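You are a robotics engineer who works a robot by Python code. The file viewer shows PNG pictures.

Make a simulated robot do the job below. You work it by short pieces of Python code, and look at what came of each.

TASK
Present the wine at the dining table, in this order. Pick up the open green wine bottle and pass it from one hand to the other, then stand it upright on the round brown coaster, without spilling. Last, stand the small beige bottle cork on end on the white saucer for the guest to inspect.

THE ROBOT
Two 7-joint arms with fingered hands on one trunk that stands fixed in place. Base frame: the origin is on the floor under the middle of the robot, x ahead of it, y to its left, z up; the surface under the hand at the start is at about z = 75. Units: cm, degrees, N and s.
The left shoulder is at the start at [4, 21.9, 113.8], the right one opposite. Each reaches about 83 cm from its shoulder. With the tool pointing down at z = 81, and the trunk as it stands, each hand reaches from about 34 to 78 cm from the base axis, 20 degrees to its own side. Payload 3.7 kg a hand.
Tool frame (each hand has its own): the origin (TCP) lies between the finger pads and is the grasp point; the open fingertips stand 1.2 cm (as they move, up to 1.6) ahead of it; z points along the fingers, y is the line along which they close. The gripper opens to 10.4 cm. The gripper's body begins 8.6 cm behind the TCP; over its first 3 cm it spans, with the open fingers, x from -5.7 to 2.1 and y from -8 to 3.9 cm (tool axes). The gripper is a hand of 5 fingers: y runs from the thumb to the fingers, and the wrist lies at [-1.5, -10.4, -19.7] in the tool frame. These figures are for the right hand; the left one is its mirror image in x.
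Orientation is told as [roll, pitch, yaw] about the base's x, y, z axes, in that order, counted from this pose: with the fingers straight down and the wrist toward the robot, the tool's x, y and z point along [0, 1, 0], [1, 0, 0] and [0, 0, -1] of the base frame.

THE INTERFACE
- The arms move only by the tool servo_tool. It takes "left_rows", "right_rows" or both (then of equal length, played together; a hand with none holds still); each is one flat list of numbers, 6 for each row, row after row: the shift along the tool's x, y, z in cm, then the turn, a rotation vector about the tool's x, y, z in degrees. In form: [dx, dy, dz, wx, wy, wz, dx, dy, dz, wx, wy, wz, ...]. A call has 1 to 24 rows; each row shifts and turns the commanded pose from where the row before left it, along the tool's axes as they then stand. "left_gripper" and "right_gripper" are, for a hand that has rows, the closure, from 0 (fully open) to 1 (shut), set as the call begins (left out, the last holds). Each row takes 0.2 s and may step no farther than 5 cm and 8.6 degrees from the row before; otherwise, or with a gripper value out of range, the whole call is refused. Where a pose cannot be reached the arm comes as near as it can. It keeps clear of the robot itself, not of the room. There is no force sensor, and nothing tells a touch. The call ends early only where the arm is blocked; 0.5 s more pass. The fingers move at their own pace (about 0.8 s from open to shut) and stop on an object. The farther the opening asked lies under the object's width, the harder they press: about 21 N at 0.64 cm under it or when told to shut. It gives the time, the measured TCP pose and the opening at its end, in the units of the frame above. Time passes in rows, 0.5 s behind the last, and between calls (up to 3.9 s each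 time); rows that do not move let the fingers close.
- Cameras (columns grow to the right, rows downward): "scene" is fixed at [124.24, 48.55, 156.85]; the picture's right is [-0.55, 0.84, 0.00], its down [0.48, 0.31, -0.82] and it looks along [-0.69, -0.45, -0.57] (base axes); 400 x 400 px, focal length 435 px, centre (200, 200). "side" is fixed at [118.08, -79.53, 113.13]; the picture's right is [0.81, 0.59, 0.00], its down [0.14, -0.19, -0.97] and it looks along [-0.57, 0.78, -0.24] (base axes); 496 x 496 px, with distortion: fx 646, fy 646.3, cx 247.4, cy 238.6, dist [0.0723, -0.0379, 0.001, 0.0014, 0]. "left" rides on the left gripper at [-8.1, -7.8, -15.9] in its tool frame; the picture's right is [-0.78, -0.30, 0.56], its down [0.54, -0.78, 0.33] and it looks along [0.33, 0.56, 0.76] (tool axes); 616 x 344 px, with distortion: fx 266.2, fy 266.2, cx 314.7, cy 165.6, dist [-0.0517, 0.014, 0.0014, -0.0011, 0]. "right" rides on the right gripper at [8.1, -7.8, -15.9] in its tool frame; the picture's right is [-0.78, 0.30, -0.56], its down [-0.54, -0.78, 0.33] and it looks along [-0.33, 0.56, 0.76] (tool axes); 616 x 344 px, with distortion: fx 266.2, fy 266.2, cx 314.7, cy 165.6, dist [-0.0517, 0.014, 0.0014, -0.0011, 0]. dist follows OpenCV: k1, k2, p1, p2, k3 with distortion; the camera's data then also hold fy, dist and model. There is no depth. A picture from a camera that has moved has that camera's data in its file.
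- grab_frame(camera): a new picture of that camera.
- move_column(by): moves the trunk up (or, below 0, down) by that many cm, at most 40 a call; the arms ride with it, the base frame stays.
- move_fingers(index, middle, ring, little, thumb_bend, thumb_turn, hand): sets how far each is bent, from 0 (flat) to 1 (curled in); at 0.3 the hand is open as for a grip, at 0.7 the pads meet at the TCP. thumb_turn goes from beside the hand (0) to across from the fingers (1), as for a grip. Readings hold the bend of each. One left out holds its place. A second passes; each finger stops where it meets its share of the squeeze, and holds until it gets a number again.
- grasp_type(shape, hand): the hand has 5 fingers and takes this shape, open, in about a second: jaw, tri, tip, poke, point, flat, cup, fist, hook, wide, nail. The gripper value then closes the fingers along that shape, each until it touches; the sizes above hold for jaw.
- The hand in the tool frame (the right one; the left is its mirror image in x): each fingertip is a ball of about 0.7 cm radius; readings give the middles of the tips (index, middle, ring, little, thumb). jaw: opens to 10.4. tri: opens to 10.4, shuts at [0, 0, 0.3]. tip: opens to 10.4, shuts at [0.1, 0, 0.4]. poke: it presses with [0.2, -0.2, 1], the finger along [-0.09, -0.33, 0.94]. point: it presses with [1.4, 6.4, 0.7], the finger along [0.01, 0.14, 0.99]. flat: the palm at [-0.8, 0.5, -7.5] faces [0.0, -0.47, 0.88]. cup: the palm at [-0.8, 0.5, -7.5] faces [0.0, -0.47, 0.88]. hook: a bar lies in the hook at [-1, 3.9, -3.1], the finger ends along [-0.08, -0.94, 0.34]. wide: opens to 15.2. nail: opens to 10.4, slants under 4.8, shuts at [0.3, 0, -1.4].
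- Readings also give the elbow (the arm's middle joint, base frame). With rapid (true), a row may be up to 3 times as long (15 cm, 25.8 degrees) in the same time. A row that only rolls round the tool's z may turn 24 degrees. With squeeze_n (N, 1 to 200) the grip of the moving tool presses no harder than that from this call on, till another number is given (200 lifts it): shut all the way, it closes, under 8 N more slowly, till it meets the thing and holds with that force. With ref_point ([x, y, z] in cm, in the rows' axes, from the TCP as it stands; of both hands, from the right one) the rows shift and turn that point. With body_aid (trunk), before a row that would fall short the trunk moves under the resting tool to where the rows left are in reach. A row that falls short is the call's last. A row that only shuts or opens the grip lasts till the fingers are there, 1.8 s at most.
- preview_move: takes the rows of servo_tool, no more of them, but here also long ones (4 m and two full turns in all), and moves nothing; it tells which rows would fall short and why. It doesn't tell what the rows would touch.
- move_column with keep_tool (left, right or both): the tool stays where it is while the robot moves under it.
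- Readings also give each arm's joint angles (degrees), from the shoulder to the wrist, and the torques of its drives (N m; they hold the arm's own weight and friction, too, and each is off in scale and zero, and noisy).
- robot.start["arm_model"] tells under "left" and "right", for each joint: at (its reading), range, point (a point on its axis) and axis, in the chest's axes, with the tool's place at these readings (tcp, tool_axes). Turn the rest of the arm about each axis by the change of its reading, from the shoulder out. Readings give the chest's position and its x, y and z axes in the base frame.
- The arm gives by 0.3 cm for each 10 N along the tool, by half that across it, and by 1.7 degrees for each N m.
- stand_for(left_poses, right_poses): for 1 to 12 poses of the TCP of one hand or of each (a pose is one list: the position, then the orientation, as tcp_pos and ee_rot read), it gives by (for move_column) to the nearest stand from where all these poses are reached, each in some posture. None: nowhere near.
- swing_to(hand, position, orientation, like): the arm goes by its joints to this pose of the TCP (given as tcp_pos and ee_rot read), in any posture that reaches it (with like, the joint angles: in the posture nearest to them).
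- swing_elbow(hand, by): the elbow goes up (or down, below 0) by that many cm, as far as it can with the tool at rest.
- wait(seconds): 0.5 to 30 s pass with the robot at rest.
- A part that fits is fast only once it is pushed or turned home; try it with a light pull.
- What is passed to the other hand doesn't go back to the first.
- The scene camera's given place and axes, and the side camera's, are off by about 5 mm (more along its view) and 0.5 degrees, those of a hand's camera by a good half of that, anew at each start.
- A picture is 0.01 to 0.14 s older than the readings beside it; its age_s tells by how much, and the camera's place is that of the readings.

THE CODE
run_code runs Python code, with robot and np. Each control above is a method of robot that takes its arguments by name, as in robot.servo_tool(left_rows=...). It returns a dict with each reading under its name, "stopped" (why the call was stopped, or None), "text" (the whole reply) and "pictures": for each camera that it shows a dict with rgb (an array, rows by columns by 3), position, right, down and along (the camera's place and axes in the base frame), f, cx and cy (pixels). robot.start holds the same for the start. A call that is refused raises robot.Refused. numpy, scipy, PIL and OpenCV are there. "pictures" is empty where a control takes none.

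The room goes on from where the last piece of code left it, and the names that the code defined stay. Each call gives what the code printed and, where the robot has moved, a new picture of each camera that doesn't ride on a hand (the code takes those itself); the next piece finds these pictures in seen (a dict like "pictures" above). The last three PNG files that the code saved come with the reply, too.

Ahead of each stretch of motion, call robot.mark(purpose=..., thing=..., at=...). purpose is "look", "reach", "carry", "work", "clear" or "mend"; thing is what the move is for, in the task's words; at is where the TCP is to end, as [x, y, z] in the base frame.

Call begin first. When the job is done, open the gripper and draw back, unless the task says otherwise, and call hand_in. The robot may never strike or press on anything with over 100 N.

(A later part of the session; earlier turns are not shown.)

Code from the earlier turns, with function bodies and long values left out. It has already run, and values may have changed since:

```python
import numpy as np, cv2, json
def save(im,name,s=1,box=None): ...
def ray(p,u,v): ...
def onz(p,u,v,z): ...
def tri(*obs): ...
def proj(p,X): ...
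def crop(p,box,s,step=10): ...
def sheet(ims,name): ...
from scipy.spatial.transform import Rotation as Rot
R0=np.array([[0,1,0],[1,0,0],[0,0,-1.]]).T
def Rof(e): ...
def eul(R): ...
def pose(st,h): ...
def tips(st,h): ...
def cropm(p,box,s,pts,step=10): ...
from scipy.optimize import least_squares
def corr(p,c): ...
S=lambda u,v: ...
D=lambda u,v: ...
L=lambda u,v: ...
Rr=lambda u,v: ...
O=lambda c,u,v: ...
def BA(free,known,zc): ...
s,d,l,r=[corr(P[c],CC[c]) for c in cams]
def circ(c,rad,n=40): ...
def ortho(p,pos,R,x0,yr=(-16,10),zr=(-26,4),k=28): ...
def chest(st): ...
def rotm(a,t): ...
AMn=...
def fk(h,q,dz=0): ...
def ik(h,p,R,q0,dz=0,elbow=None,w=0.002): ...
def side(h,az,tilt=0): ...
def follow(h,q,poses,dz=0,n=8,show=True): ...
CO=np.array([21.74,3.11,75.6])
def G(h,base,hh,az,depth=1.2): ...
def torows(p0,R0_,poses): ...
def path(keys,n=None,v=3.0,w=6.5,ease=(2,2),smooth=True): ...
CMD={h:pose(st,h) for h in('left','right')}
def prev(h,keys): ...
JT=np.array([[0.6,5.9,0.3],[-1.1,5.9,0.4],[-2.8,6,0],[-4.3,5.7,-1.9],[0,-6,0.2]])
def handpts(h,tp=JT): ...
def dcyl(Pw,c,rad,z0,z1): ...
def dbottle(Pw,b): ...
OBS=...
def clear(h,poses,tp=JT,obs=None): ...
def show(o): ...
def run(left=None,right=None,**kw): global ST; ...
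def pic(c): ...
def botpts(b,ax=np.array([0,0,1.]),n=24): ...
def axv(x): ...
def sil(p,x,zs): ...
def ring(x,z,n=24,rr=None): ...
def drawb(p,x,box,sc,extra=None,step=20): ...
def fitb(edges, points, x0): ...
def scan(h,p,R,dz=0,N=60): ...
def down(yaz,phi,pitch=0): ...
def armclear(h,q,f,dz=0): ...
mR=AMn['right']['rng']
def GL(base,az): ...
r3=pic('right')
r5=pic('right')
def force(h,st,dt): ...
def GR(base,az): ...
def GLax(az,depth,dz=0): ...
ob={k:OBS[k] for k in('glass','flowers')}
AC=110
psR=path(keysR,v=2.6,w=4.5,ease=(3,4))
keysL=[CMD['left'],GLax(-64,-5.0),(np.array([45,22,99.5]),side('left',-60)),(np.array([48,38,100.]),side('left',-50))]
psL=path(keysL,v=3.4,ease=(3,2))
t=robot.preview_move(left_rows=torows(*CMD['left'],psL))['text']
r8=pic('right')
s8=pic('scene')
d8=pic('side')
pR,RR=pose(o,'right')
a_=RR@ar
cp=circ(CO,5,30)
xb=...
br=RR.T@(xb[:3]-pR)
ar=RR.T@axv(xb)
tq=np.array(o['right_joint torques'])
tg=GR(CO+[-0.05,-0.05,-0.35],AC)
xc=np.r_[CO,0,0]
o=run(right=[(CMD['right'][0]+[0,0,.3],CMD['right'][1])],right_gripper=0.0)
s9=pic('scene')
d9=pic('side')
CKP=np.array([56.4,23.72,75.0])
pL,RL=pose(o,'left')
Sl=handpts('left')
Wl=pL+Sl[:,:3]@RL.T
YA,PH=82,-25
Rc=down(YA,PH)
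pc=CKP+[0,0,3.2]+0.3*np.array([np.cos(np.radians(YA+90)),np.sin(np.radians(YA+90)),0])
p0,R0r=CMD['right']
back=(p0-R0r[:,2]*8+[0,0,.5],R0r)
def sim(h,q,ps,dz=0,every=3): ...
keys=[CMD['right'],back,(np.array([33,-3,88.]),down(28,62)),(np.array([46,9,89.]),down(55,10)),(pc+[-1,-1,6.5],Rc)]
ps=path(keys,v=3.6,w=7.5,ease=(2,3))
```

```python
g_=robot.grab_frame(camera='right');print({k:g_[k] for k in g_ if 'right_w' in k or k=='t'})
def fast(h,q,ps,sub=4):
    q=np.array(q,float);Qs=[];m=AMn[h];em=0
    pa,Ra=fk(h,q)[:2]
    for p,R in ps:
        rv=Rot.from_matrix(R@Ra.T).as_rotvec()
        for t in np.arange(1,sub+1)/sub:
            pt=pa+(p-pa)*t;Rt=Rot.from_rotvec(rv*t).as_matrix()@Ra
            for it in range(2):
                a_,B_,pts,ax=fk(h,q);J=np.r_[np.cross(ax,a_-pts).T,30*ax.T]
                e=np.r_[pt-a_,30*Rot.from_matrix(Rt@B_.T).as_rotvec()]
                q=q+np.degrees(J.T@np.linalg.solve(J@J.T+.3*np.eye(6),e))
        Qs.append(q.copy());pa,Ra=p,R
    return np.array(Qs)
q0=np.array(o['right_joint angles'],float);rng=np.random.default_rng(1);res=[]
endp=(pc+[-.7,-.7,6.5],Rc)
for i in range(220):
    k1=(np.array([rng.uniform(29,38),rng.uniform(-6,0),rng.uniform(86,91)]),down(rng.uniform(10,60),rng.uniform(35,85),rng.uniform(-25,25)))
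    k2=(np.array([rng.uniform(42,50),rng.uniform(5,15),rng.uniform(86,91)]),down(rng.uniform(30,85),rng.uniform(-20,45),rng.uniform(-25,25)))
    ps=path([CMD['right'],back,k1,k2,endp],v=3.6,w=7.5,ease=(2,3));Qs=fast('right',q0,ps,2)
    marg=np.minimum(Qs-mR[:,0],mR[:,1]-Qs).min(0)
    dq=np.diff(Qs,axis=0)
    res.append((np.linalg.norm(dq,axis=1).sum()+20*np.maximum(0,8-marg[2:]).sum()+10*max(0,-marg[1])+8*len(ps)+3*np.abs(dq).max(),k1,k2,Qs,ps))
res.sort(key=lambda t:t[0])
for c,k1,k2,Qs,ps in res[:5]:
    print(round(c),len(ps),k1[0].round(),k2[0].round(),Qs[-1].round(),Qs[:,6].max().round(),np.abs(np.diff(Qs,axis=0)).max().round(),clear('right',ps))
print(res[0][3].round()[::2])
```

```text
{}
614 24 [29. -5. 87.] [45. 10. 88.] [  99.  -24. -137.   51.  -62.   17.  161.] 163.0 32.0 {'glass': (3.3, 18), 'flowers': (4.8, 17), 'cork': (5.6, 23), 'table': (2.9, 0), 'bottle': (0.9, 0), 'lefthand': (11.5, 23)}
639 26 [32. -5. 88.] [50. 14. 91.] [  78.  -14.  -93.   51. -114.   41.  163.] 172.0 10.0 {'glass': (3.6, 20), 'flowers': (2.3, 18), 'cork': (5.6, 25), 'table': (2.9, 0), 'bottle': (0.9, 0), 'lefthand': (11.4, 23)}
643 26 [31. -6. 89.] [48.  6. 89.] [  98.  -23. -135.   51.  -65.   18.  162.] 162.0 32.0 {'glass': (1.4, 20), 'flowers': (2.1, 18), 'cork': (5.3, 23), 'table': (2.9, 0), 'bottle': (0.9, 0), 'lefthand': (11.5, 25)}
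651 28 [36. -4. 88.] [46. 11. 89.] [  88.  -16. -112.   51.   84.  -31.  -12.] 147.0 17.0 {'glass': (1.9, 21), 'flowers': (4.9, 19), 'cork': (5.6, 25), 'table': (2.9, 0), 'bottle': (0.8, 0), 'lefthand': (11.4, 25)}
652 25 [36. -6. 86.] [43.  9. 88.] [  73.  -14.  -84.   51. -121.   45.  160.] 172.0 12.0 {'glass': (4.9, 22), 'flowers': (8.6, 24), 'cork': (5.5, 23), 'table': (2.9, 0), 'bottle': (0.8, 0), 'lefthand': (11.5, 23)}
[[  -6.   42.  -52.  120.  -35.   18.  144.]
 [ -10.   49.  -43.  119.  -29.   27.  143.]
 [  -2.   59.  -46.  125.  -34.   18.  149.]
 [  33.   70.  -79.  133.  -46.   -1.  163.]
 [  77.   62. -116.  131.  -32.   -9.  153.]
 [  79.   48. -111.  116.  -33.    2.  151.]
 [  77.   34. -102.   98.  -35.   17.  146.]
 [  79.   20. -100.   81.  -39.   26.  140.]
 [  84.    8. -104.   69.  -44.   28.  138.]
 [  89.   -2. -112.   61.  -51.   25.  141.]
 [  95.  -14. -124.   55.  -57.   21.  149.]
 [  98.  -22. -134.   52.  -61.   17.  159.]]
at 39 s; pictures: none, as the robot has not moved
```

```python
import time
def mk(x):
    k1=(x[0:3],down(*x[3:6]));k2=(x[6:9],down(*x[9:12]))
    return path([CMD['right'],back,k1,k2,endp],v=3.6,w=7.5,ease=(2,3))
def cost(x):
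    ps=mk(x);Qs=fast('right',q0,ps,2);marg=np.minimum(Qs-mR[:,0],mR[:,1]-Qs).min(0);dq=np.diff(Qs,axis=0)
    c=clear('right',ps[3:],JT,{k:OBS[k] for k in('glass','flowers','table','bottle')})
    pen=sum(30*max(0,t-c[k][0]) for k,t in dict(glass=4.5,flowers=7,table=3.5,bottle=3).items())
    Pp=np.array([p for p,_ in ps])
    return np.linalg.norm(dq,axis=1).sum()+15*np.maximum(0,9-marg[2:]).sum()+10*max(0,3-marg[1])+8*len(ps)+3*np.abs(dq).max()+pen+3*np.linalg.norm(np.diff(Pp,axis=0),axis=1).sum()
def inv(k):
    R=R0.T@k[1];best=least_squares(lambda e:Rot.from_matrix(down(*e).T@k[1]).as_rotvec(),[40,30,0.]).x;return np.r_[k[0],best]
outs=[]
for j in(4,3):
    x=np.r_[inv(res[j][1]),inv(res[j][2])];c=cost(x);t_=time.time();sg=np.array([1.5,1.5,1,5,5,5]*2)
    while time.time()-t_<20:
        y=x+sg*rng.normal(size=12)*rng.choice([.3,1])*(rng.random(12)<.5);cy=cost(y)
        if cy<c:x,c=y,cy
    outs.append((c,x));ps=mk(x);print(round(c),x.round(),len(ps),clear('right',ps));print(fast('right',q0,ps).round()[::3])
```

```text
539 [ 31.  -2.  84.  66.  61. -34.  46.  15.  85.  78.  11. -19.] 22 {'glass': (5.0, 18), 'flowers': (7.8, 17), 'cork': (5.6, 20), 'table': (3.0, 0), 'bottle': (0.9, 0), 'lefthand': (11.5, 20)}
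[[  -7.   43.  -52.  120.  -35.   18.  144.]
 [  -3.   50.  -44.  116.  -31.   29.  145.]
 [  15.   50.  -53.  111.  -45.   32.  148.]
 [  36.   43.  -62.  104.  -62.   35.  154.]
 [  54.   26.  -72.   91.  -78.   38.  158.]
 [  67.    9.  -80.   76.  -92.   41.  159.]
 [  75.   -6.  -88.   60. -107.   41.  161.]
 [  77.  -14.  -92.   51. -115.   41.  163.]]
766 [ 38.  -4.  91.  26.  59. -43.  43.  13.  86.  37.  14.  -9.] 28 {'glass': (4.9, 24), 'flowers': (8.6, 27), 'cork': (5.3, 23), 'table': (2.9, 0), 'bottle': (0.9, 0), 'lefthand': (11.1, 24)}
[[ -7.  42. -52. 120. -35.  18. 144.]
 [ -9.  50. -40. 119. -28.  25. 144.]
 [-10.  49. -35. 128. -32.   1. 139.]
 [  1.  48. -45. 134. -34. -26. 127.]
 [ 32.  46. -66. 133.  -6. -44. 101.]
 [ 54.  32. -79. 122.  20. -54.  81.]
 [ 69.  15. -87. 104.  38. -57.  62.]
 [ 77.   2. -93.  84.  49. -51.  38.]
 [ 80.  -9. -97.  63.  62. -42.   5.]
 [ 80. -15. -97.  51.  70. -39. -16.]]
at 39 s; pictures: none, as the robot has not moved
```

```python
x=outs[0][1]
back=(p0-R0r[:,2]*9.5+[0,0,.5],R0r)
ps1=path([CMD['right'],back],v=3,ease=(2,1));print(clear('right',ps1))
k1=(x[0:3]+[.5,-.7,1],down(*x[3:6]));k2=(x[6:9],down(*x[9:12]))
ps2=path([back,k1,k2,endp],v=3.6,w=7.5,ease=(1,3));c=clear('right',ps2);print(len(ps1),len(ps2),c)
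print(fast('right',q0,ps1+ps2).round()[::3])
t=robot.preview_move(right_rows=torows(*CMD['right'],(ps1+ps2)[-24:]))['text'];print(t)
assert 'every row is in reach' in t and min(v[0] for v in c.values())>2.5
o=run(right=ps1)
assert o['right_width']>10 and not o['stopped']
robot.mark(purpose='reach',thing='small beige bottle cork',at=[float(v) for v in pc])
o=robot.grasp_type(shape='tri',hand='right');print(o['right_bend'],o['right_fingertips'])
o=run(right=ps2,right_gripper=0.45)
print(o['right_bend'],o['right_fingertips'])
r10=pic('right');s10=pic('scene');d10=pic('side')
def corkpts(b,a=np.array([0,0,1.]),n=12):
    x_=np.r_[b,a[:2]/a[2]];return np.vstack([ring(x_,0,n,1.05),ring(x_,4.35,n,1.05)])
pts=np.vstack([corkpts(CKP),tips(o,'right')])
sheet([cropm(r10,(0,0,616,344),2.5,pts,40)],'a.png')
sheet([cropm(s10,(200,220,320,350),6,pts,20),cropm(d10,(230,170,360,300),6,pts,20)],'b.png')
```

```text
{'glass': (36.0, 0), 'flowers': (35.1, 4), 'cork': (32.6, 0), 'table': (2.9, 0), 'bottle': (0.8, 0), 'lefthand': (33.3, 0)}
5 20 {'glass': (5.1, 16), 'flowers': (7.8, 15), 'cork': (5.6, 18), 'table': (3.5, 0), 'bottle': (4.6, 1), 'lefthand': (11.5, 18)}
[[  -6.   42.  -53.  120.  -35.   18.  144.]
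 [ -10.   50.  -42.  118.  -28.   28.  143.]
 [  -0.   52.  -44.  115.  -33.   31.  146.]
 [  20.   51.  -53.  110.  -48.   33.  151.]
 [  40.   40.  -63.  103.  -65.   36.  156.]
 [  55.   23.  -72.   89.  -81.   39.  158.]
 [  67.    8.  -79.   75.  -94.   41.  159.]
 [  74.   -7.  -87.   60. -108.   42.  161.]
 [  77.  -14.  -91.   51. -115.   42.  162.]]
every row is in reach
right fingertips at the last pose, as now bent (base frame): [[55.8, 28.9, 84.2], [57.4, 28.8, 84.8], [58.7, 28.4, 85.9], [59.3, 28.3, 88.3], [54.5, 17.0, 84.6]]
right err [-0.06 -0.06 -0.04] [-0.1  0.  -0.1]
stopped None; t 40.5; left_tcp_pos [47.87, 37.67, 100.32]; left_ee_rot [-90.2, -0.2, 40.1]; left_width 10.39; left_joint angles [-31.1, 62.0, 21.1, 114.0, 31.5, 2.1, 121.5]; left_elbow [-1.98, 50.24, 100.7]; right_tcp_pos [24.03, -3.81, 85.63]; right_ee_rot [91.9, -1.0, 19.9]; right_width 10.17; right_joint angles [-10.0, 51.6, -40.7, 117.6, -25.0, 30.2, 141.8]; right_elbow [2.17, -46.05, 93.12]; chest position [-0.05, 0.11, 113.71]; 
[0.31, 0.3, 0.92, 0.92, 0.33, 0.97] [[0.84, 5.67, 0.45], [-0.95, 5.86, 0.39], [-2.57, -0.6, -4.99], [-3.69, -0.88, -5.48], [0.1, -5.97, 0.24]]
right err [-0.05  0.21 -0.21] [0.3 0.1 0. ]
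stopped None; t 46.7; left_tcp_pos [48.13, 37.84, 100.29]; left_ee_rot [-90.2, -0.1, 40.1]; left_width 10.39; left_joint angles [-31.0, 61.7, 21.1, 114.3, 31.4, 1.7, 121.4]; left_elbow [-1.87, 50.27, 100.33]; right_tcp_pos [55.35, 23.27, 84.49]; right_ee_rot [-24.9, -0.3, 82.0]; right_width 5.6; right_joint angles [76.9, -13.9, -91.2, 51.8, -115.5, 41.5, 163.2]; right_elbow [33.28, -12.28, 106.91]; chest position [0.13, 0.32, 113.78]; 
[0.48, 0.49, 0.95, 0.96, 0.49, 1.0] [[0.82, 3.5, 0.43], [-0.95, 3.55, 0.31], [-2.44, -0.75, -5.49], [-3.67, -0.76, -6.16], [0.01, -3.75, 0.33]]
at 47 s; pictures: scene, side, a.png, b.png
```

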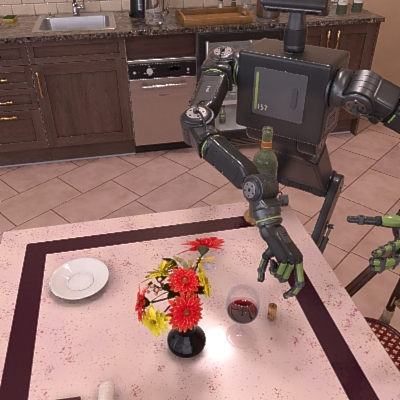

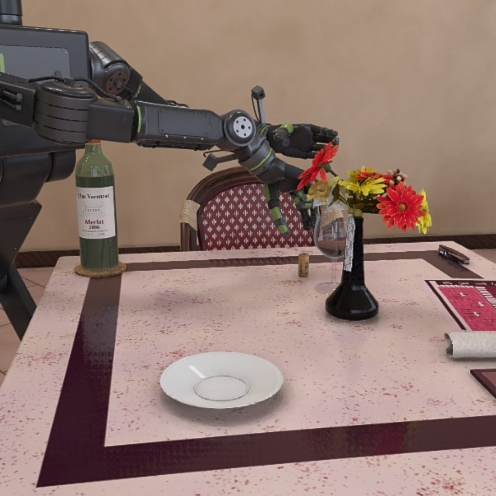

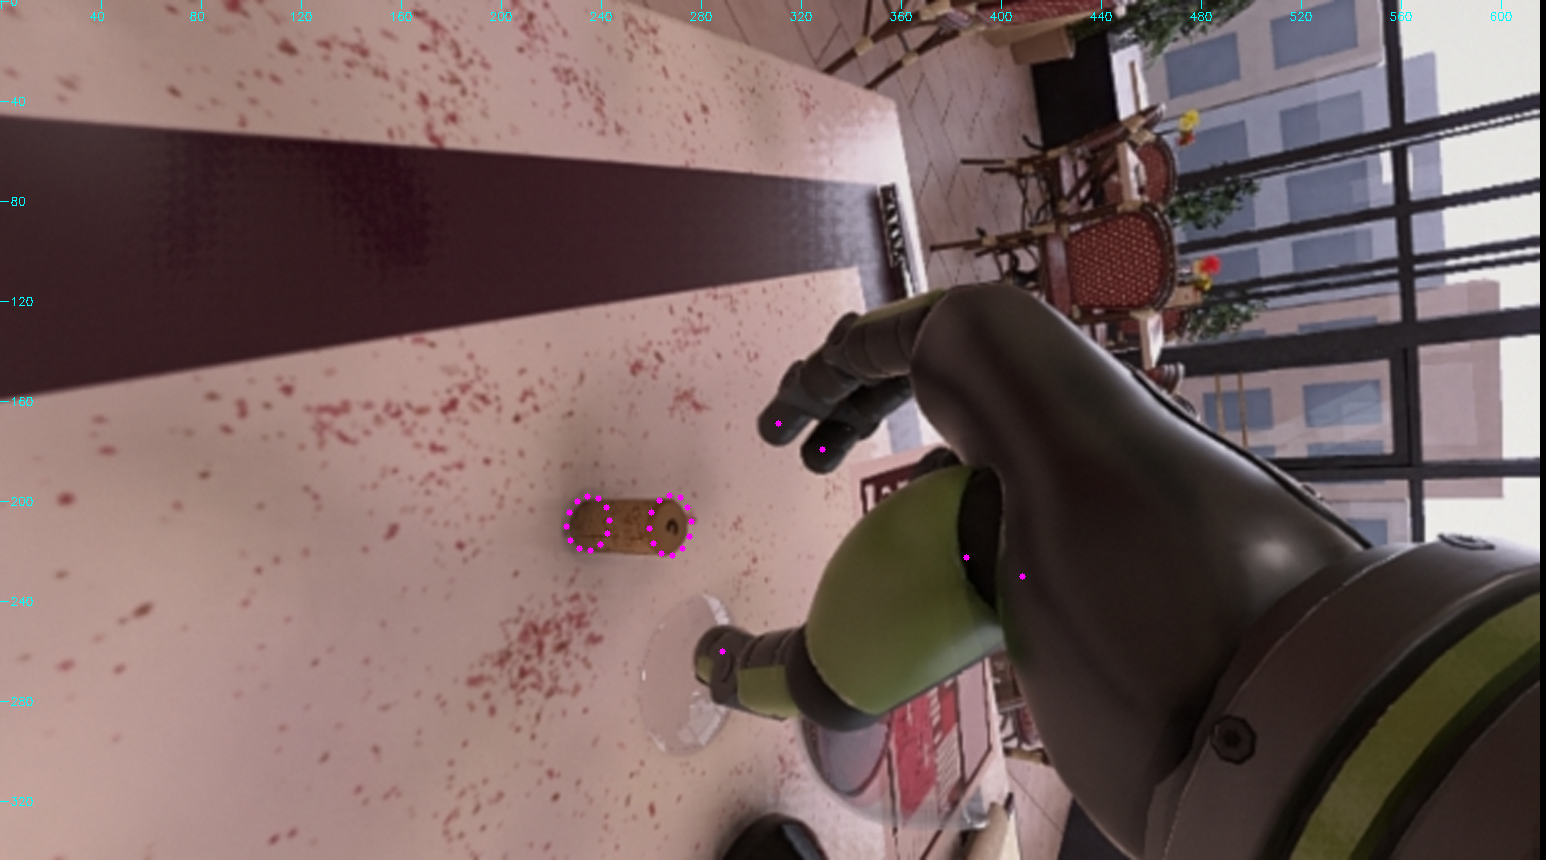

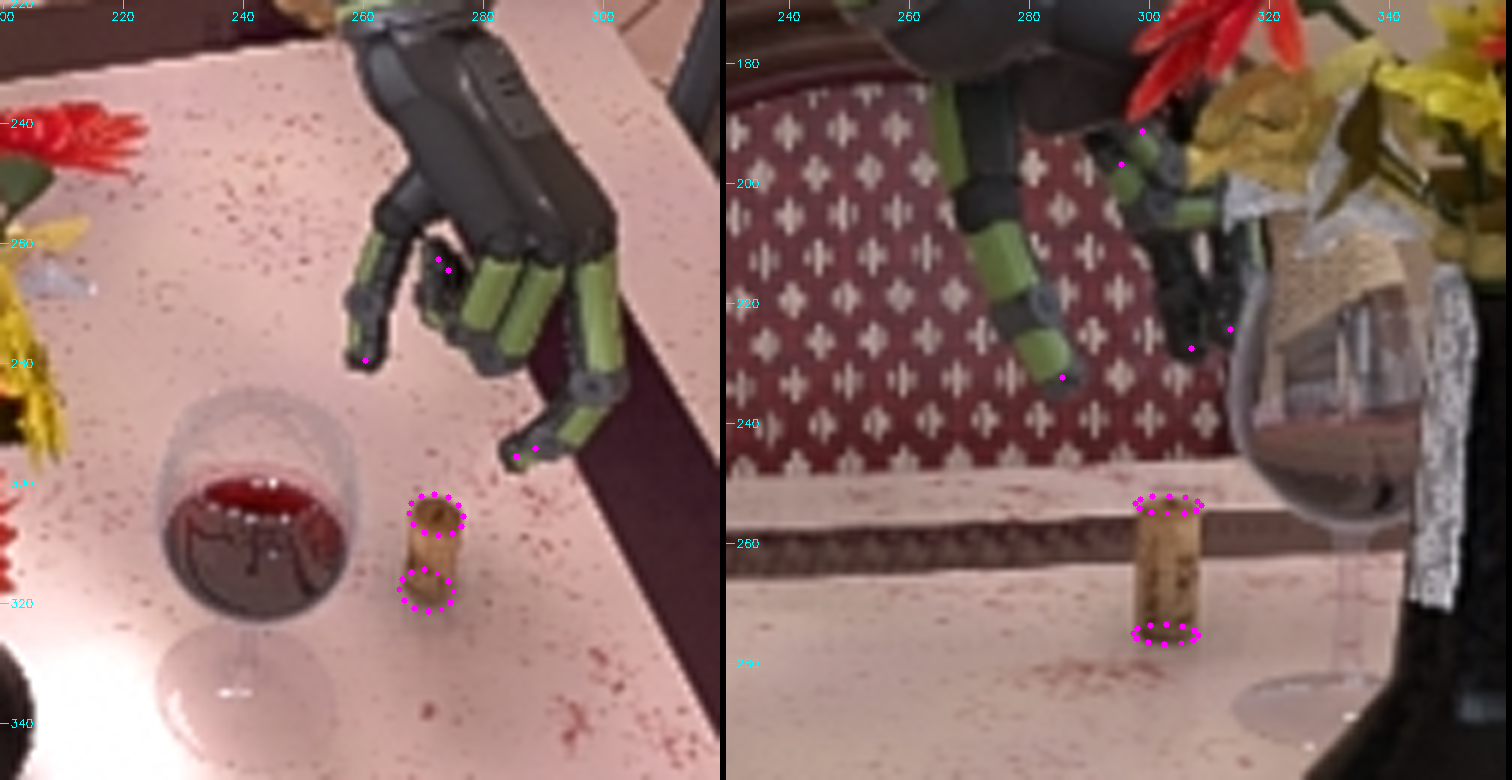

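```python
CKP=np.array([56.4,23.68,75.0])
lat=np.array([np.cos(np.radians(YA+90)),np.sin(np.radians(YA+90)),0])
pc=CKP+[0,-.1,3.35]+0.2*lat
keys=[CMD['right'],(pc+[0,0,2.6],Rc),(pc,Rc)]
ps=path(keys,v=1.8,ease=(1,2));tp=np.array(o['right_fingertips'])
print(len(ps),clear('right',ps,tp));q=sim('right',np.array(o['right_joint angles'],float),ps,every=2)
t=robot.preview_move(right_rows=torows(*CMD['right'],ps))['text'];print(t)
assert 'every row is in reach' in t
o=run(right=ps)
r11=pic('right');s11=pic('scene');d11=pic('side')
print((tips(o,'right')-CKP).round(2))
pts=np.vstack([corkpts(CKP),tips(o,'right')])
sheet([cropm(r11,(220,110,420,320),5,pts,20)],'a.png')
sheet([cropm(s11,(220,240,320,350),7,pts,20),cropm(d11,(250,190,360,300),7,pts,20)],'b.png')
```

```text
6 {'glass': (4.0, 3), 'flowers': (8.3, 2), 'cork': (1.6, 3), 'table': (1.9, 5), 'bottle': (17.5, 0), 'lefthand': (11.9, 0)}
0 [56. 23. 84.] [  76.  -15.  -91.   49. -115.   41.  161.] 0.0 elbow [ 33. -12. 107.] bot 10.7
2 [56. 24. 81.] [  73.  -18.  -92.   42. -113.   38.  156.] 0.0 elbow [ 32. -10. 105.] bot 9.1
4 [56. 24. 79.] [  70.  -20.  -92.   37. -113.   35.  153.] 0.0 elbow [ 31.  -9. 104.] bot 7.7
5 [56. 24. 78.] [  70.  -20.  -92.   36. -113.   34.  152.] 0.0 elbow [ 31.  -9. 104.] bot 7.4
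every row is in reach
right fingertips at the last pose, as now bent (base frame): [[56.0, 27.2, 77.6], [57.6, 27.0, 78.5], [56.0, 23.0, 84.4], [56.8, 22.7, 85.6], [55.8, 20.0, 78.1]]
right err [0.08 0.09 0.12] [0.2 0.1 0. ]
stopped None; t 48.4; left_tcp_pos [48.13, 37.85, 100.29]; left_ee_rot [-90.2, -0.1, 40.1]; left_width 10.39; left_joint angles [-30.9, 61.7, 21.1, 114.4, 31.4, 1.7, 121.4]; left_elbow [-1.87, 50.27, 100.33]; right_tcp_pos [56.28, 23.7, 78.47]; right_ee_rot [-24.9, -0.2, 82.0]; right_width 5.6; right_joint angles [69.7, -19.6, -91.7, 37.3, -113.1, 34.6, 152.7]; right_elbow [31.19, -9.57, 103.76]; chest position [0.13, 0.34, 113.78]; 
[[-0.19  3.57  2.75]
 [ 1.36  3.4   3.6 ]
 [-0.32 -0.73  9.47]
 [ 0.5  -0.86 10.6 ]
 [-0.51 -3.71  3.15]]
at 48 s; pictures: scene, side, a.png, b.png
```

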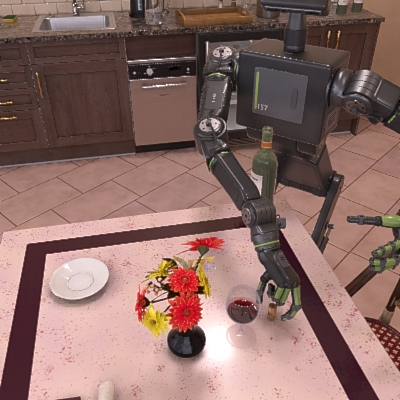

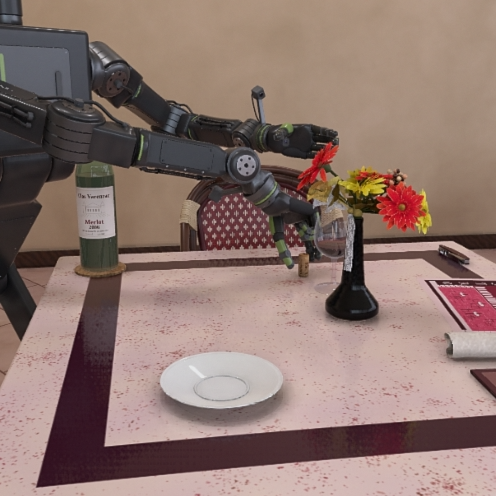

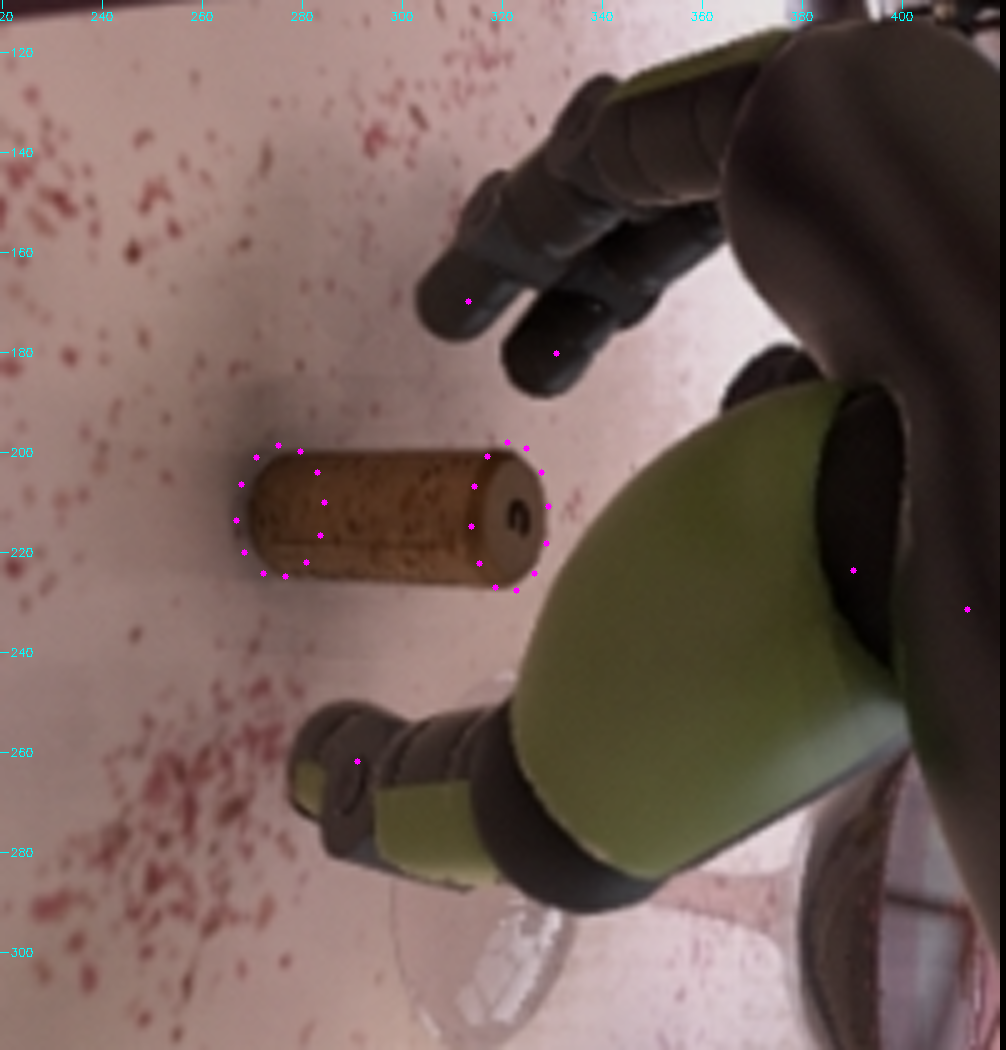

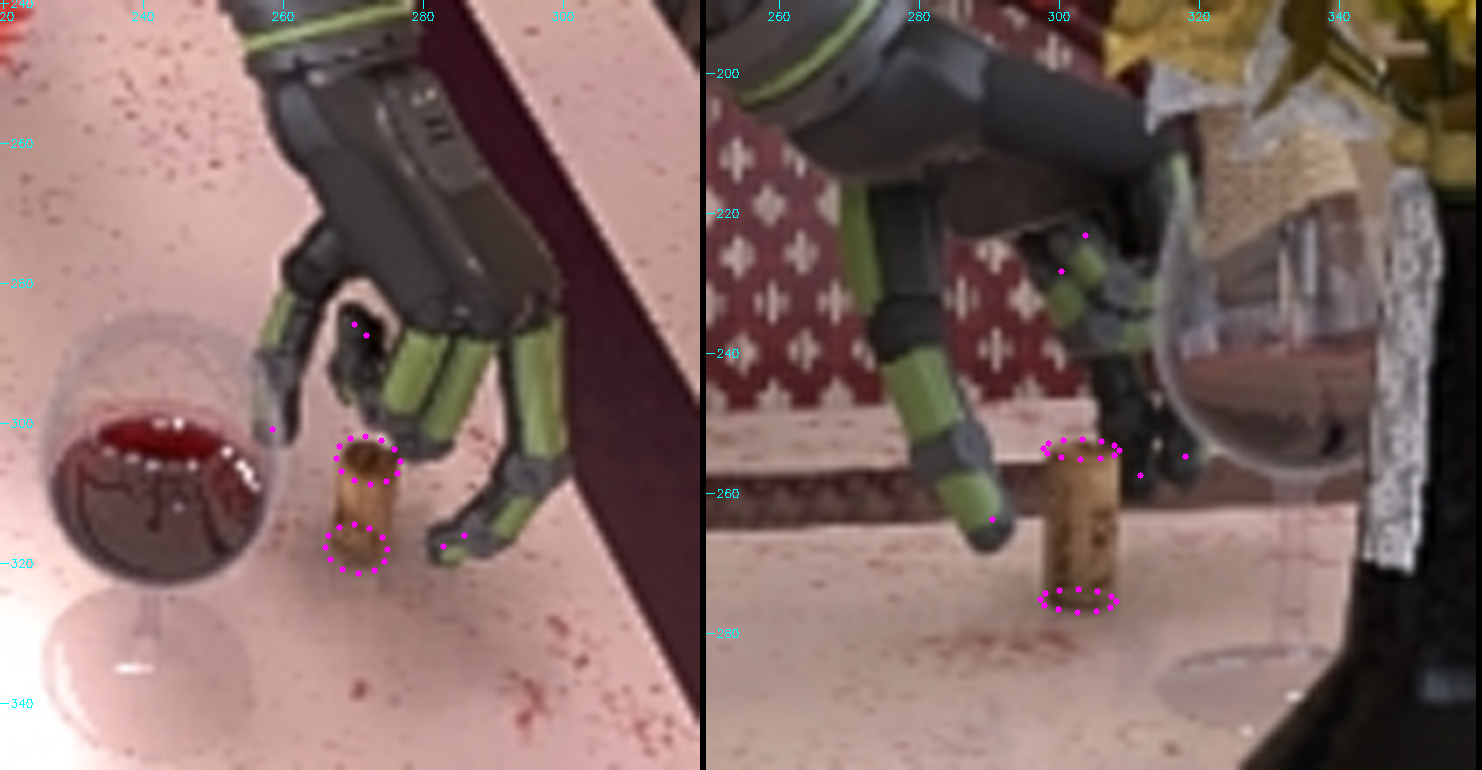

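```python
o=run(right=[CMD['right']],right_gripper=1.0,squeeze_n=5)
print(o['right_bend'],o['right_fingertips']);print((tips(o,'right')-CKP).round(2))
r12=pic('right');s12=pic('scene');d12=pic('side')
def corkpts(b,a=np.array([0,0,1.]),n=12):
    x_=np.r_[b,a[:2]/a[2]];return np.vstack([ring(x_,0,n,.98),ring(x_,4.3,n,.98)])
pts=np.vstack([corkpts(CKP),tips(o,'right')])
sheet([cropm(r12,(220,110,420,320),5,pts,20)],'a.png')
sheet([cropm(s12,(220,240,320,350),7,pts,20),cropm(d12,(250,190,360,300),7,pts,20)],'b.png')
```

```text
right err [0.11 0.06 0.15] [0.2 0.1 0. ]
stopped None; t 50.7; left_tcp_pos [48.13, 37.84, 100.28]; left_ee_rot [-90.2, -0.1, 40.1]; left_width 10.39; left_joint angles [-30.9, 61.7, 21.1, 114.4, 31.4, 1.7, 121.4]; left_elbow [-1.87, 50.27, 100.33]; right_tcp_pos [56.31, 23.67, 78.5]; right_ee_rot [-24.9, -0.2, 82.0]; right_width 1.32; right_joint angles [69.8, -19.5, -91.7, 37.3, -113.1, 34.6, 152.7]; right_elbow [31.19, -9.57, 103.76]; chest position [0.13, 0.34, 113.78]; 
[0.65, 0.65, 0.96, 0.98, 0.64, 1.0] [[0.88, 1.2, 0.34], [-0.77, 1.43, 0.46], [-2.47, -0.78, -5.69], [-3.61, -0.82, -6.41], [0.06, -1.58, 0.36]]
[[-0.57  1.27  2.83]
 [ 0.99  1.28  3.41]
 [-0.36 -0.78  9.7 ]
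 [ 0.36 -0.93 10.83]
 [-0.21 -1.59  3.14]]
at 51 s; pictures: scene, side, a.png, b.png
```

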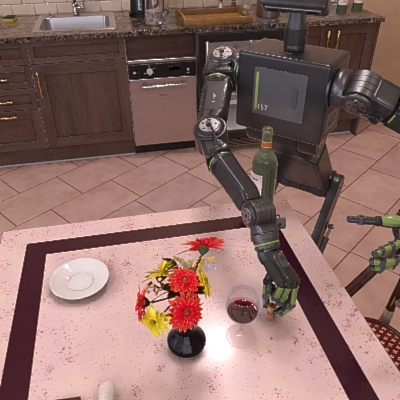

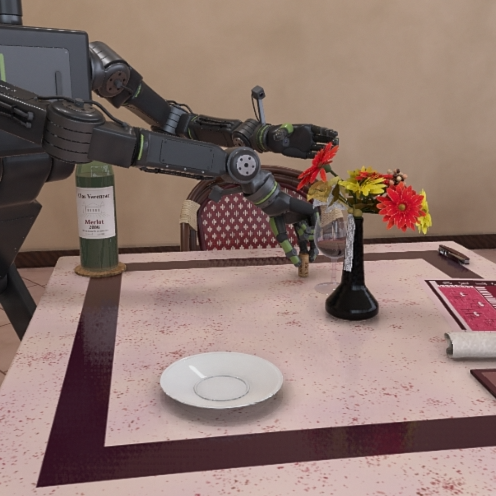

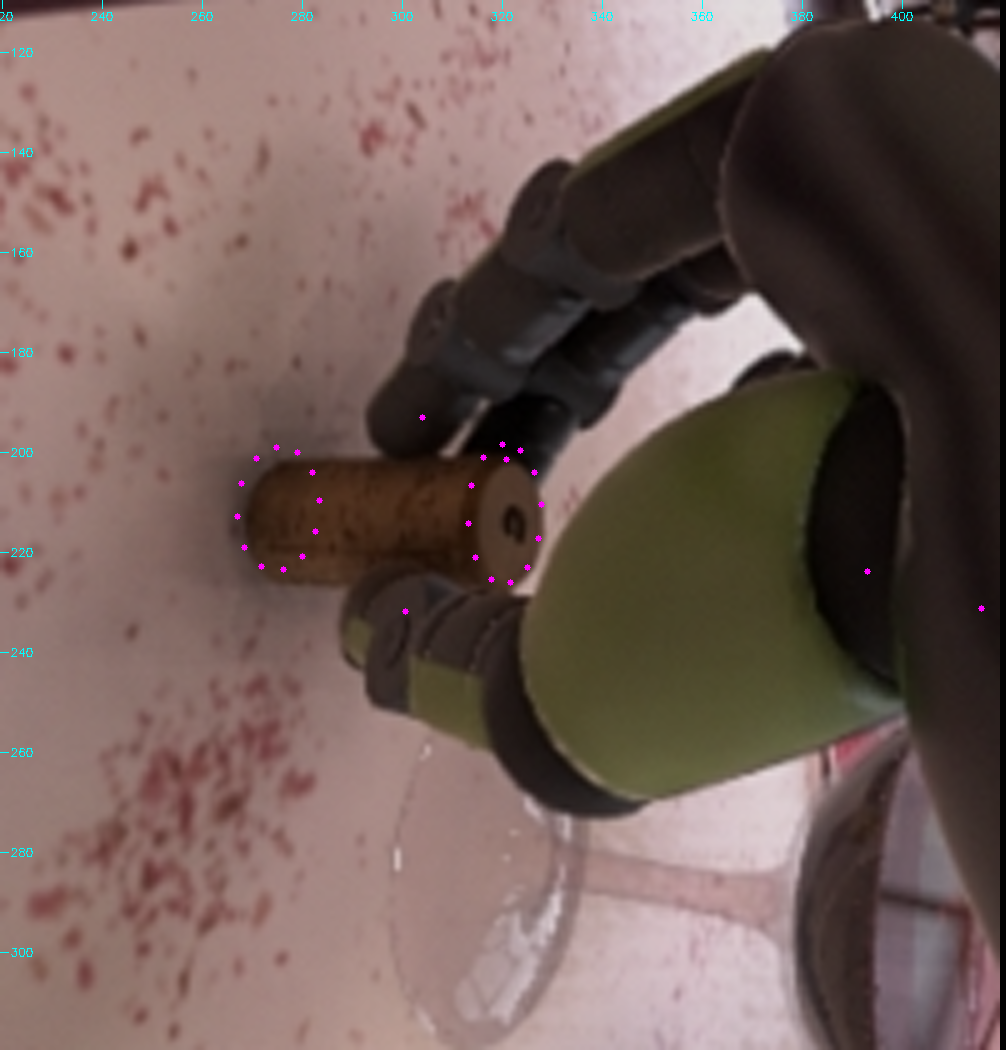

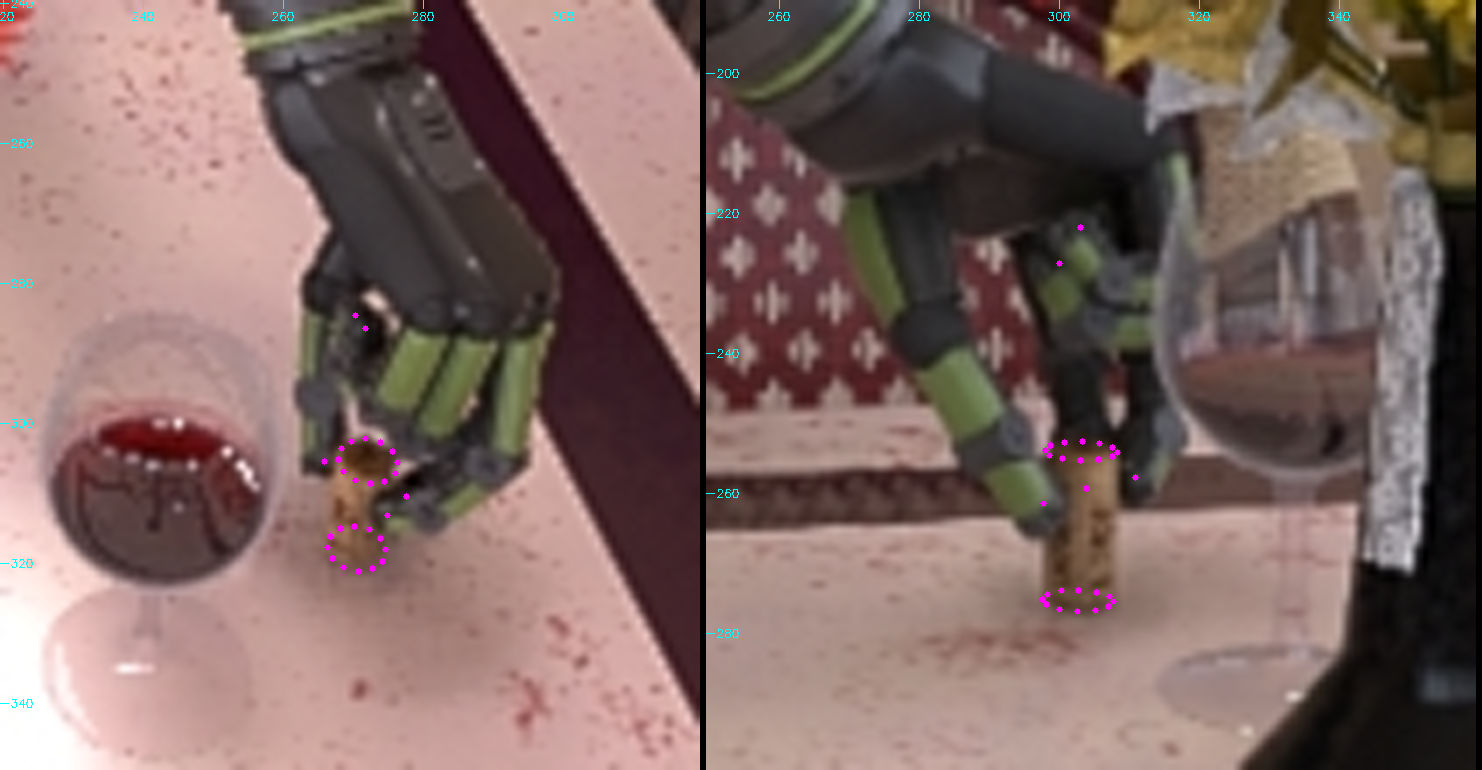

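```python
pR,RR=pose(o,'right');cb=RR.T@(CKP+[0,-.08,0]-pR);ca=RR.T@[0,0,1.]
SA,e=tri((s,241/3-.5,846/3-.5),(d,554/2.5-.5,969/2.5-.5),(r,305.7,219.8),(r3,1187/2.5-.5,139/2.5-.5),(r5,1418/2.5-.5,88/2.5-.5));print(SA,e)
pts=np.vstack([circ(SA,3.1,24),circ(SA+[0,0,1.6],7,36)])
sheet([cropm(s,(40,250,120,310),8,pts),cropm(d,(150,340,295,420),6,pts)],'a.png')
sheet([cropm(r3,(415,0,535,100),6,pts),cropm(r,(270,175,345,262),6,pts)],'b.png')
def GC(base,yaz):
    R=down(yaz,PH);return np.array(base,float)-R@cb,R
keys=[CMD['right'],GC(CKP+[-.7,-.2,3.5],82),GC([51,11,80.5],72),GC([57,-7,81],52),GC([68.5,-19.5,80.5],35),GC(SA+[0,0,2.0],32)]
ps=path(keys,v=3.6,ease=(3,4));tp=np.array(o['right_fingertips'])
print(len(ps),clear('right',ps,tp));q=sim('right',np.array(o['right_joint angles'],float),ps+[GC(SA,32)],every=2)
print(robot.preview_move(right_rows=torows(*CMD['right'],ps+[GC(SA,32)]))['text'])
```

```text
[ 72.91 -23.02  75.57] [0.25, 0.14, 0.25, 0.2, 0.34]
21 {'glass': (4.2, 0), 'flowers': (8.0, 7), 'cork': (-0.4, 0), 'table': (2.8, 0), 'bottle': (7.6, 7), 'lefthand': (12.7, 2)}
0 [56. 24. 79.] [  70.  -19.  -92.   38. -114.   36.  154.] 0.0 elbow [ 32.  -9. 104.] bot 7.9
2 [55. 23. 83.] [  75.  -13.  -92.   53. -119.   41.  166.] 0.0 elbow [ 33. -13. 106.] bot 10.5
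4 [52. 16. 84.] [  61.   -1.  -74.   77. -142.   59.  171.] 0.0 elbow [ 32. -19.  99.] bot 9.7
6 [51. 10. 84.] [  52.    7.  -64.   92. -150.   69.  171.] 0.0 elbow [ 30. -24.  95.] bot 9.8
8 [52.  3. 84.] [  48.   13.  -57.   97. -152.   72.  171.] 0.0 elbow [ 28. -28.  94.] bot 12.3
10 [55. -3. 84.] [  46.   19.  -52.   98. -152.   73.  171.] 0.0 elbow [ 27. -31.  94.] bot 16.0
12 [58. -9. 84.] [  47.   22.  -47.   94. -152.   71.  171.] 0.0 elbow [ 27. -33.  94.] bot 20.2
14 [ 63. -14.  84.] [  49.   23.  -45.   84. -151.   68.  170.] 0.0 elbow [ 28. -33.  96.] bot 23.4
16 [ 68. -19.  84.] [  55.   21.  -43.   68. -151.   62.  167.] 0.0 elbow [ 29. -32.  98.] bot 23.1
18 [ 72. -22.  82.] [  58.   18.  -43.   53. -149.   55.  162.] 0.0 elbow [ 31. -30.  99.] bot 22.4
20 [ 73. -23.  81.] [  60.   15.  -43.   44. -148.   50.  159.] 0.0 elbow [ 32. -29. 100.] bot 21.9
21 [ 73. -23.  79.] [  60.   14.  -43.   41. -148.   47.  158.] 0.0 elbow [ 32. -28.  99.] bot 21.5
every row is in reach
right fingertips at the last pose, as now bent (base frame): [[73.6, -21.7, 78.4], [74.6, -22.9, 79.1], [72.2, -23.1, 85.3], [72.5, -23.8, 86.4], [71.6, -23.8, 78.8]]
at 51 s; pictures: scene, side, a.png, b.png
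```

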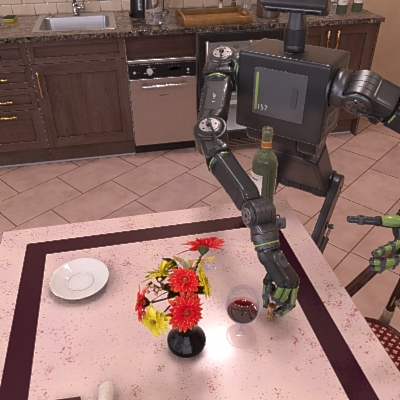

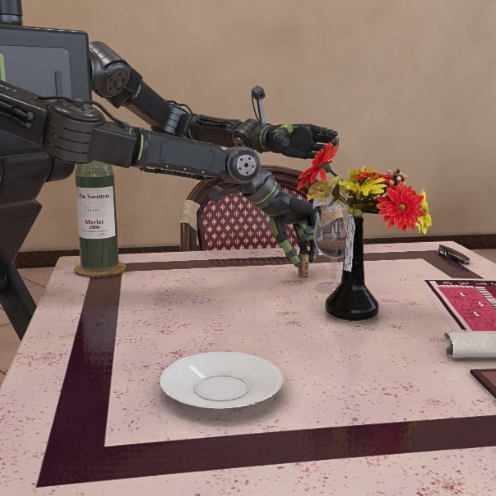

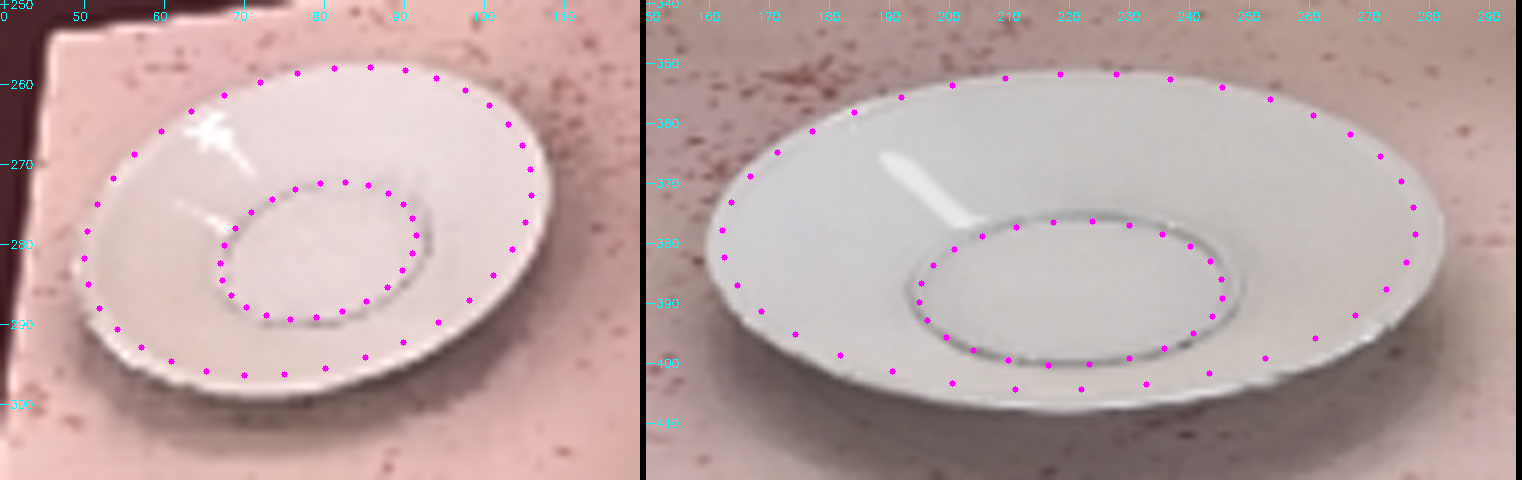

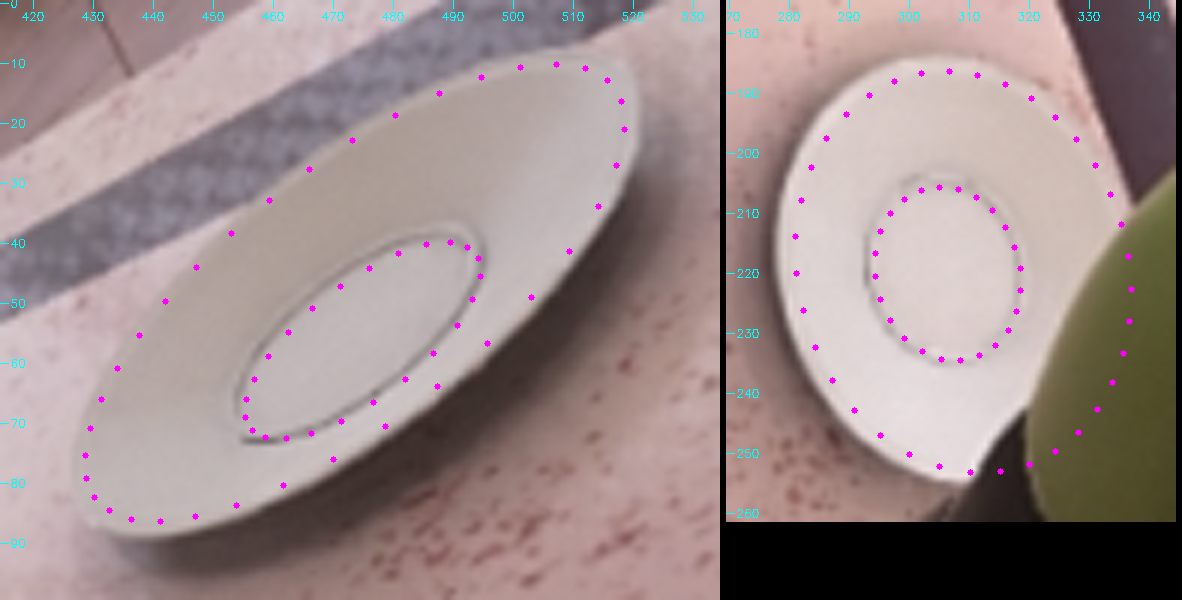

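```python
SA=np.array([72.9,-22.9,75.5]);best=[]
for y1,y2,y3 in((72,52,32),(60,40,28),(55,32,22),(62,36,18)):
    keys=[CMD['right'],GC(CKP+[-.5,-.2,3.0],80),GC([53,11,79.5],y1),GC([59.5,-7,80],y2),GC([69,-19.5,80],y3+2),GC(SA+[0,0,1.8],y3)]
    ps=path(keys,v=3.6,ease=(3,4));Qs=fast('right',np.array(o['right_joint angles'],float),ps+[GC(SA,y3)]);c=clear('right',ps,tp)
    print(y1,len(ps),Qs[:,6].max().round(),Qs[:,4].min().round(),Qs[-1].round(),c,min(armclear('right',q,OBS['bottle']) for q in Qs).round(1),min(armclear('right',q,OBS['flowers']) for q in Qs).round(1))
    best.append((Qs[:,6].max()+10*max(0,6-c['flowers'][0])+20*max(0,3.5-c['glass'][0]),y3,ps))
_,YS,ps=min(best,key=lambda t:t[0]);print(_,YS)
t=robot.preview_move(right_rows=torows(*CMD['right'],ps+[GC(SA,YS)]))['text'];print(t)
c=clear('right',ps,tp)
assert 'every row is in reach' in t and c['glass'][0]>3 and c['flowers'][0]>4
robot.mark(purpose='carry',thing='small beige bottle cork to the white saucer',at=[float(v) for v in GC(SA,YS)[0]])
o=run(right=ps)
print(o['right_bend'],o['right_fingertips'])
r13=pic('right');s13=pic('scene');d13=pic('side')
pR,RR=pose(o,'right');print(pR+RR@cb,RR@ca)
pts=np.vstack([corkpts(pR+RR@cb,RR@ca),tips(o,'right'),circ(SA+[0,0,.1],3.35,24)])
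sheet([cropm(r13,(180,110,420,320),5,pts,20)],'a.png')
sheet([cropm(s13,(40,220,125,310),8,pts),cropm(d13,(170,300,280,415),7,pts)],'b.png')
```

```text
72 20 196.0 -137.0 [  73.   20.  -88.   41. -120.   35.  174.] {'glass': (4.2, 0), 'flowers': (6.6, 7), 'cork': (-0.4, 0), 'table': (2.8, 0), 'bottle': (9.5, 6), 'lefthand': (13.1, 1)} 7.9 8.9
60 20 211.0 -145.0 [  74.   19.  -89.   40. -123.   37.  182.] {'glass': (4.2, 0), 'flowers': (6.3, 7), 'cork': (-0.4, 0), 'table': (2.8, 0), 'bottle': (10.5, 6), 'lefthand': (13.1, 1)} 7.9 8.9
55 20 219.0 -147.0 [  74.   17.  -89.   39. -129.   40.  190.] {'glass': (4.2, 0), 'flowers': (6.2, 7), 'cork': (-0.4, 0), 'table': (2.8, 0), 'bottle': (11.3, 6), 'lefthand': (12.9, 2)} 7.9 8.9
62 20 214.0 -145.0 [  73.   15.  -88.   37. -132.   43.  195.] {'glass': (4.2, 0), 'flowers': (6.3, 7), 'cork': (-0.4, 0), 'table': (2.8, 0), 'bottle': (10.3, 6), 'lefthand': (13.1, 1)} 7.9 8.9
196.06219160352637 32
every row is in reach
right fingertips at the last pose, as now bent (base frame): [[73.6, -21.6, 78.3], [74.6, -22.8, 79.0], [72.2, -23.0, 85.2], [72.5, -23.7, 86.3], [71.6, -23.7, 78.7]]
right err [0.12 0.02 0.09] [-0.3  0.1  0.2]
stopped None; t 55.1; left_tcp_pos [48.14, 37.83, 100.29]; left_ee_rot [-90.2, -0.1, 40.1]; left_width 10.39; left_joint angles [-31.2, 61.8, 21.1, 114.0, 31.4, 2.2, 121.4]; left_elbow [-1.6, 50.34, 100.78]; right_tcp_pos [73.02, -22.75, 80.89]; right_ee_rot [-25.2, 0.3, 32.2]; right_width 1.12; right_joint angles [61.5, 15.8, -46.1, 43.4, -145.9, 49.1, 159.7]; right_elbow [31.81, -29.14, 100.65]; chest position [0.12, 0.01, 113.88]; 
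[0.66, 0.65, 1.0, 1.0, 0.65, 1.0] [[0.84, 1.1, 0.42], [-0.76, 1.31, 0.41], [-2.43, -0.47, -6.46], [-3.69, -0.56, -6.9], [0.05, -1.55, 0.24]]
[ 73.00854872 -22.89570163  77.3911945 ] [0.00459417 0.00908074 0.99994822]
at 55 s; pictures: scene, side, a.png, b.png
```

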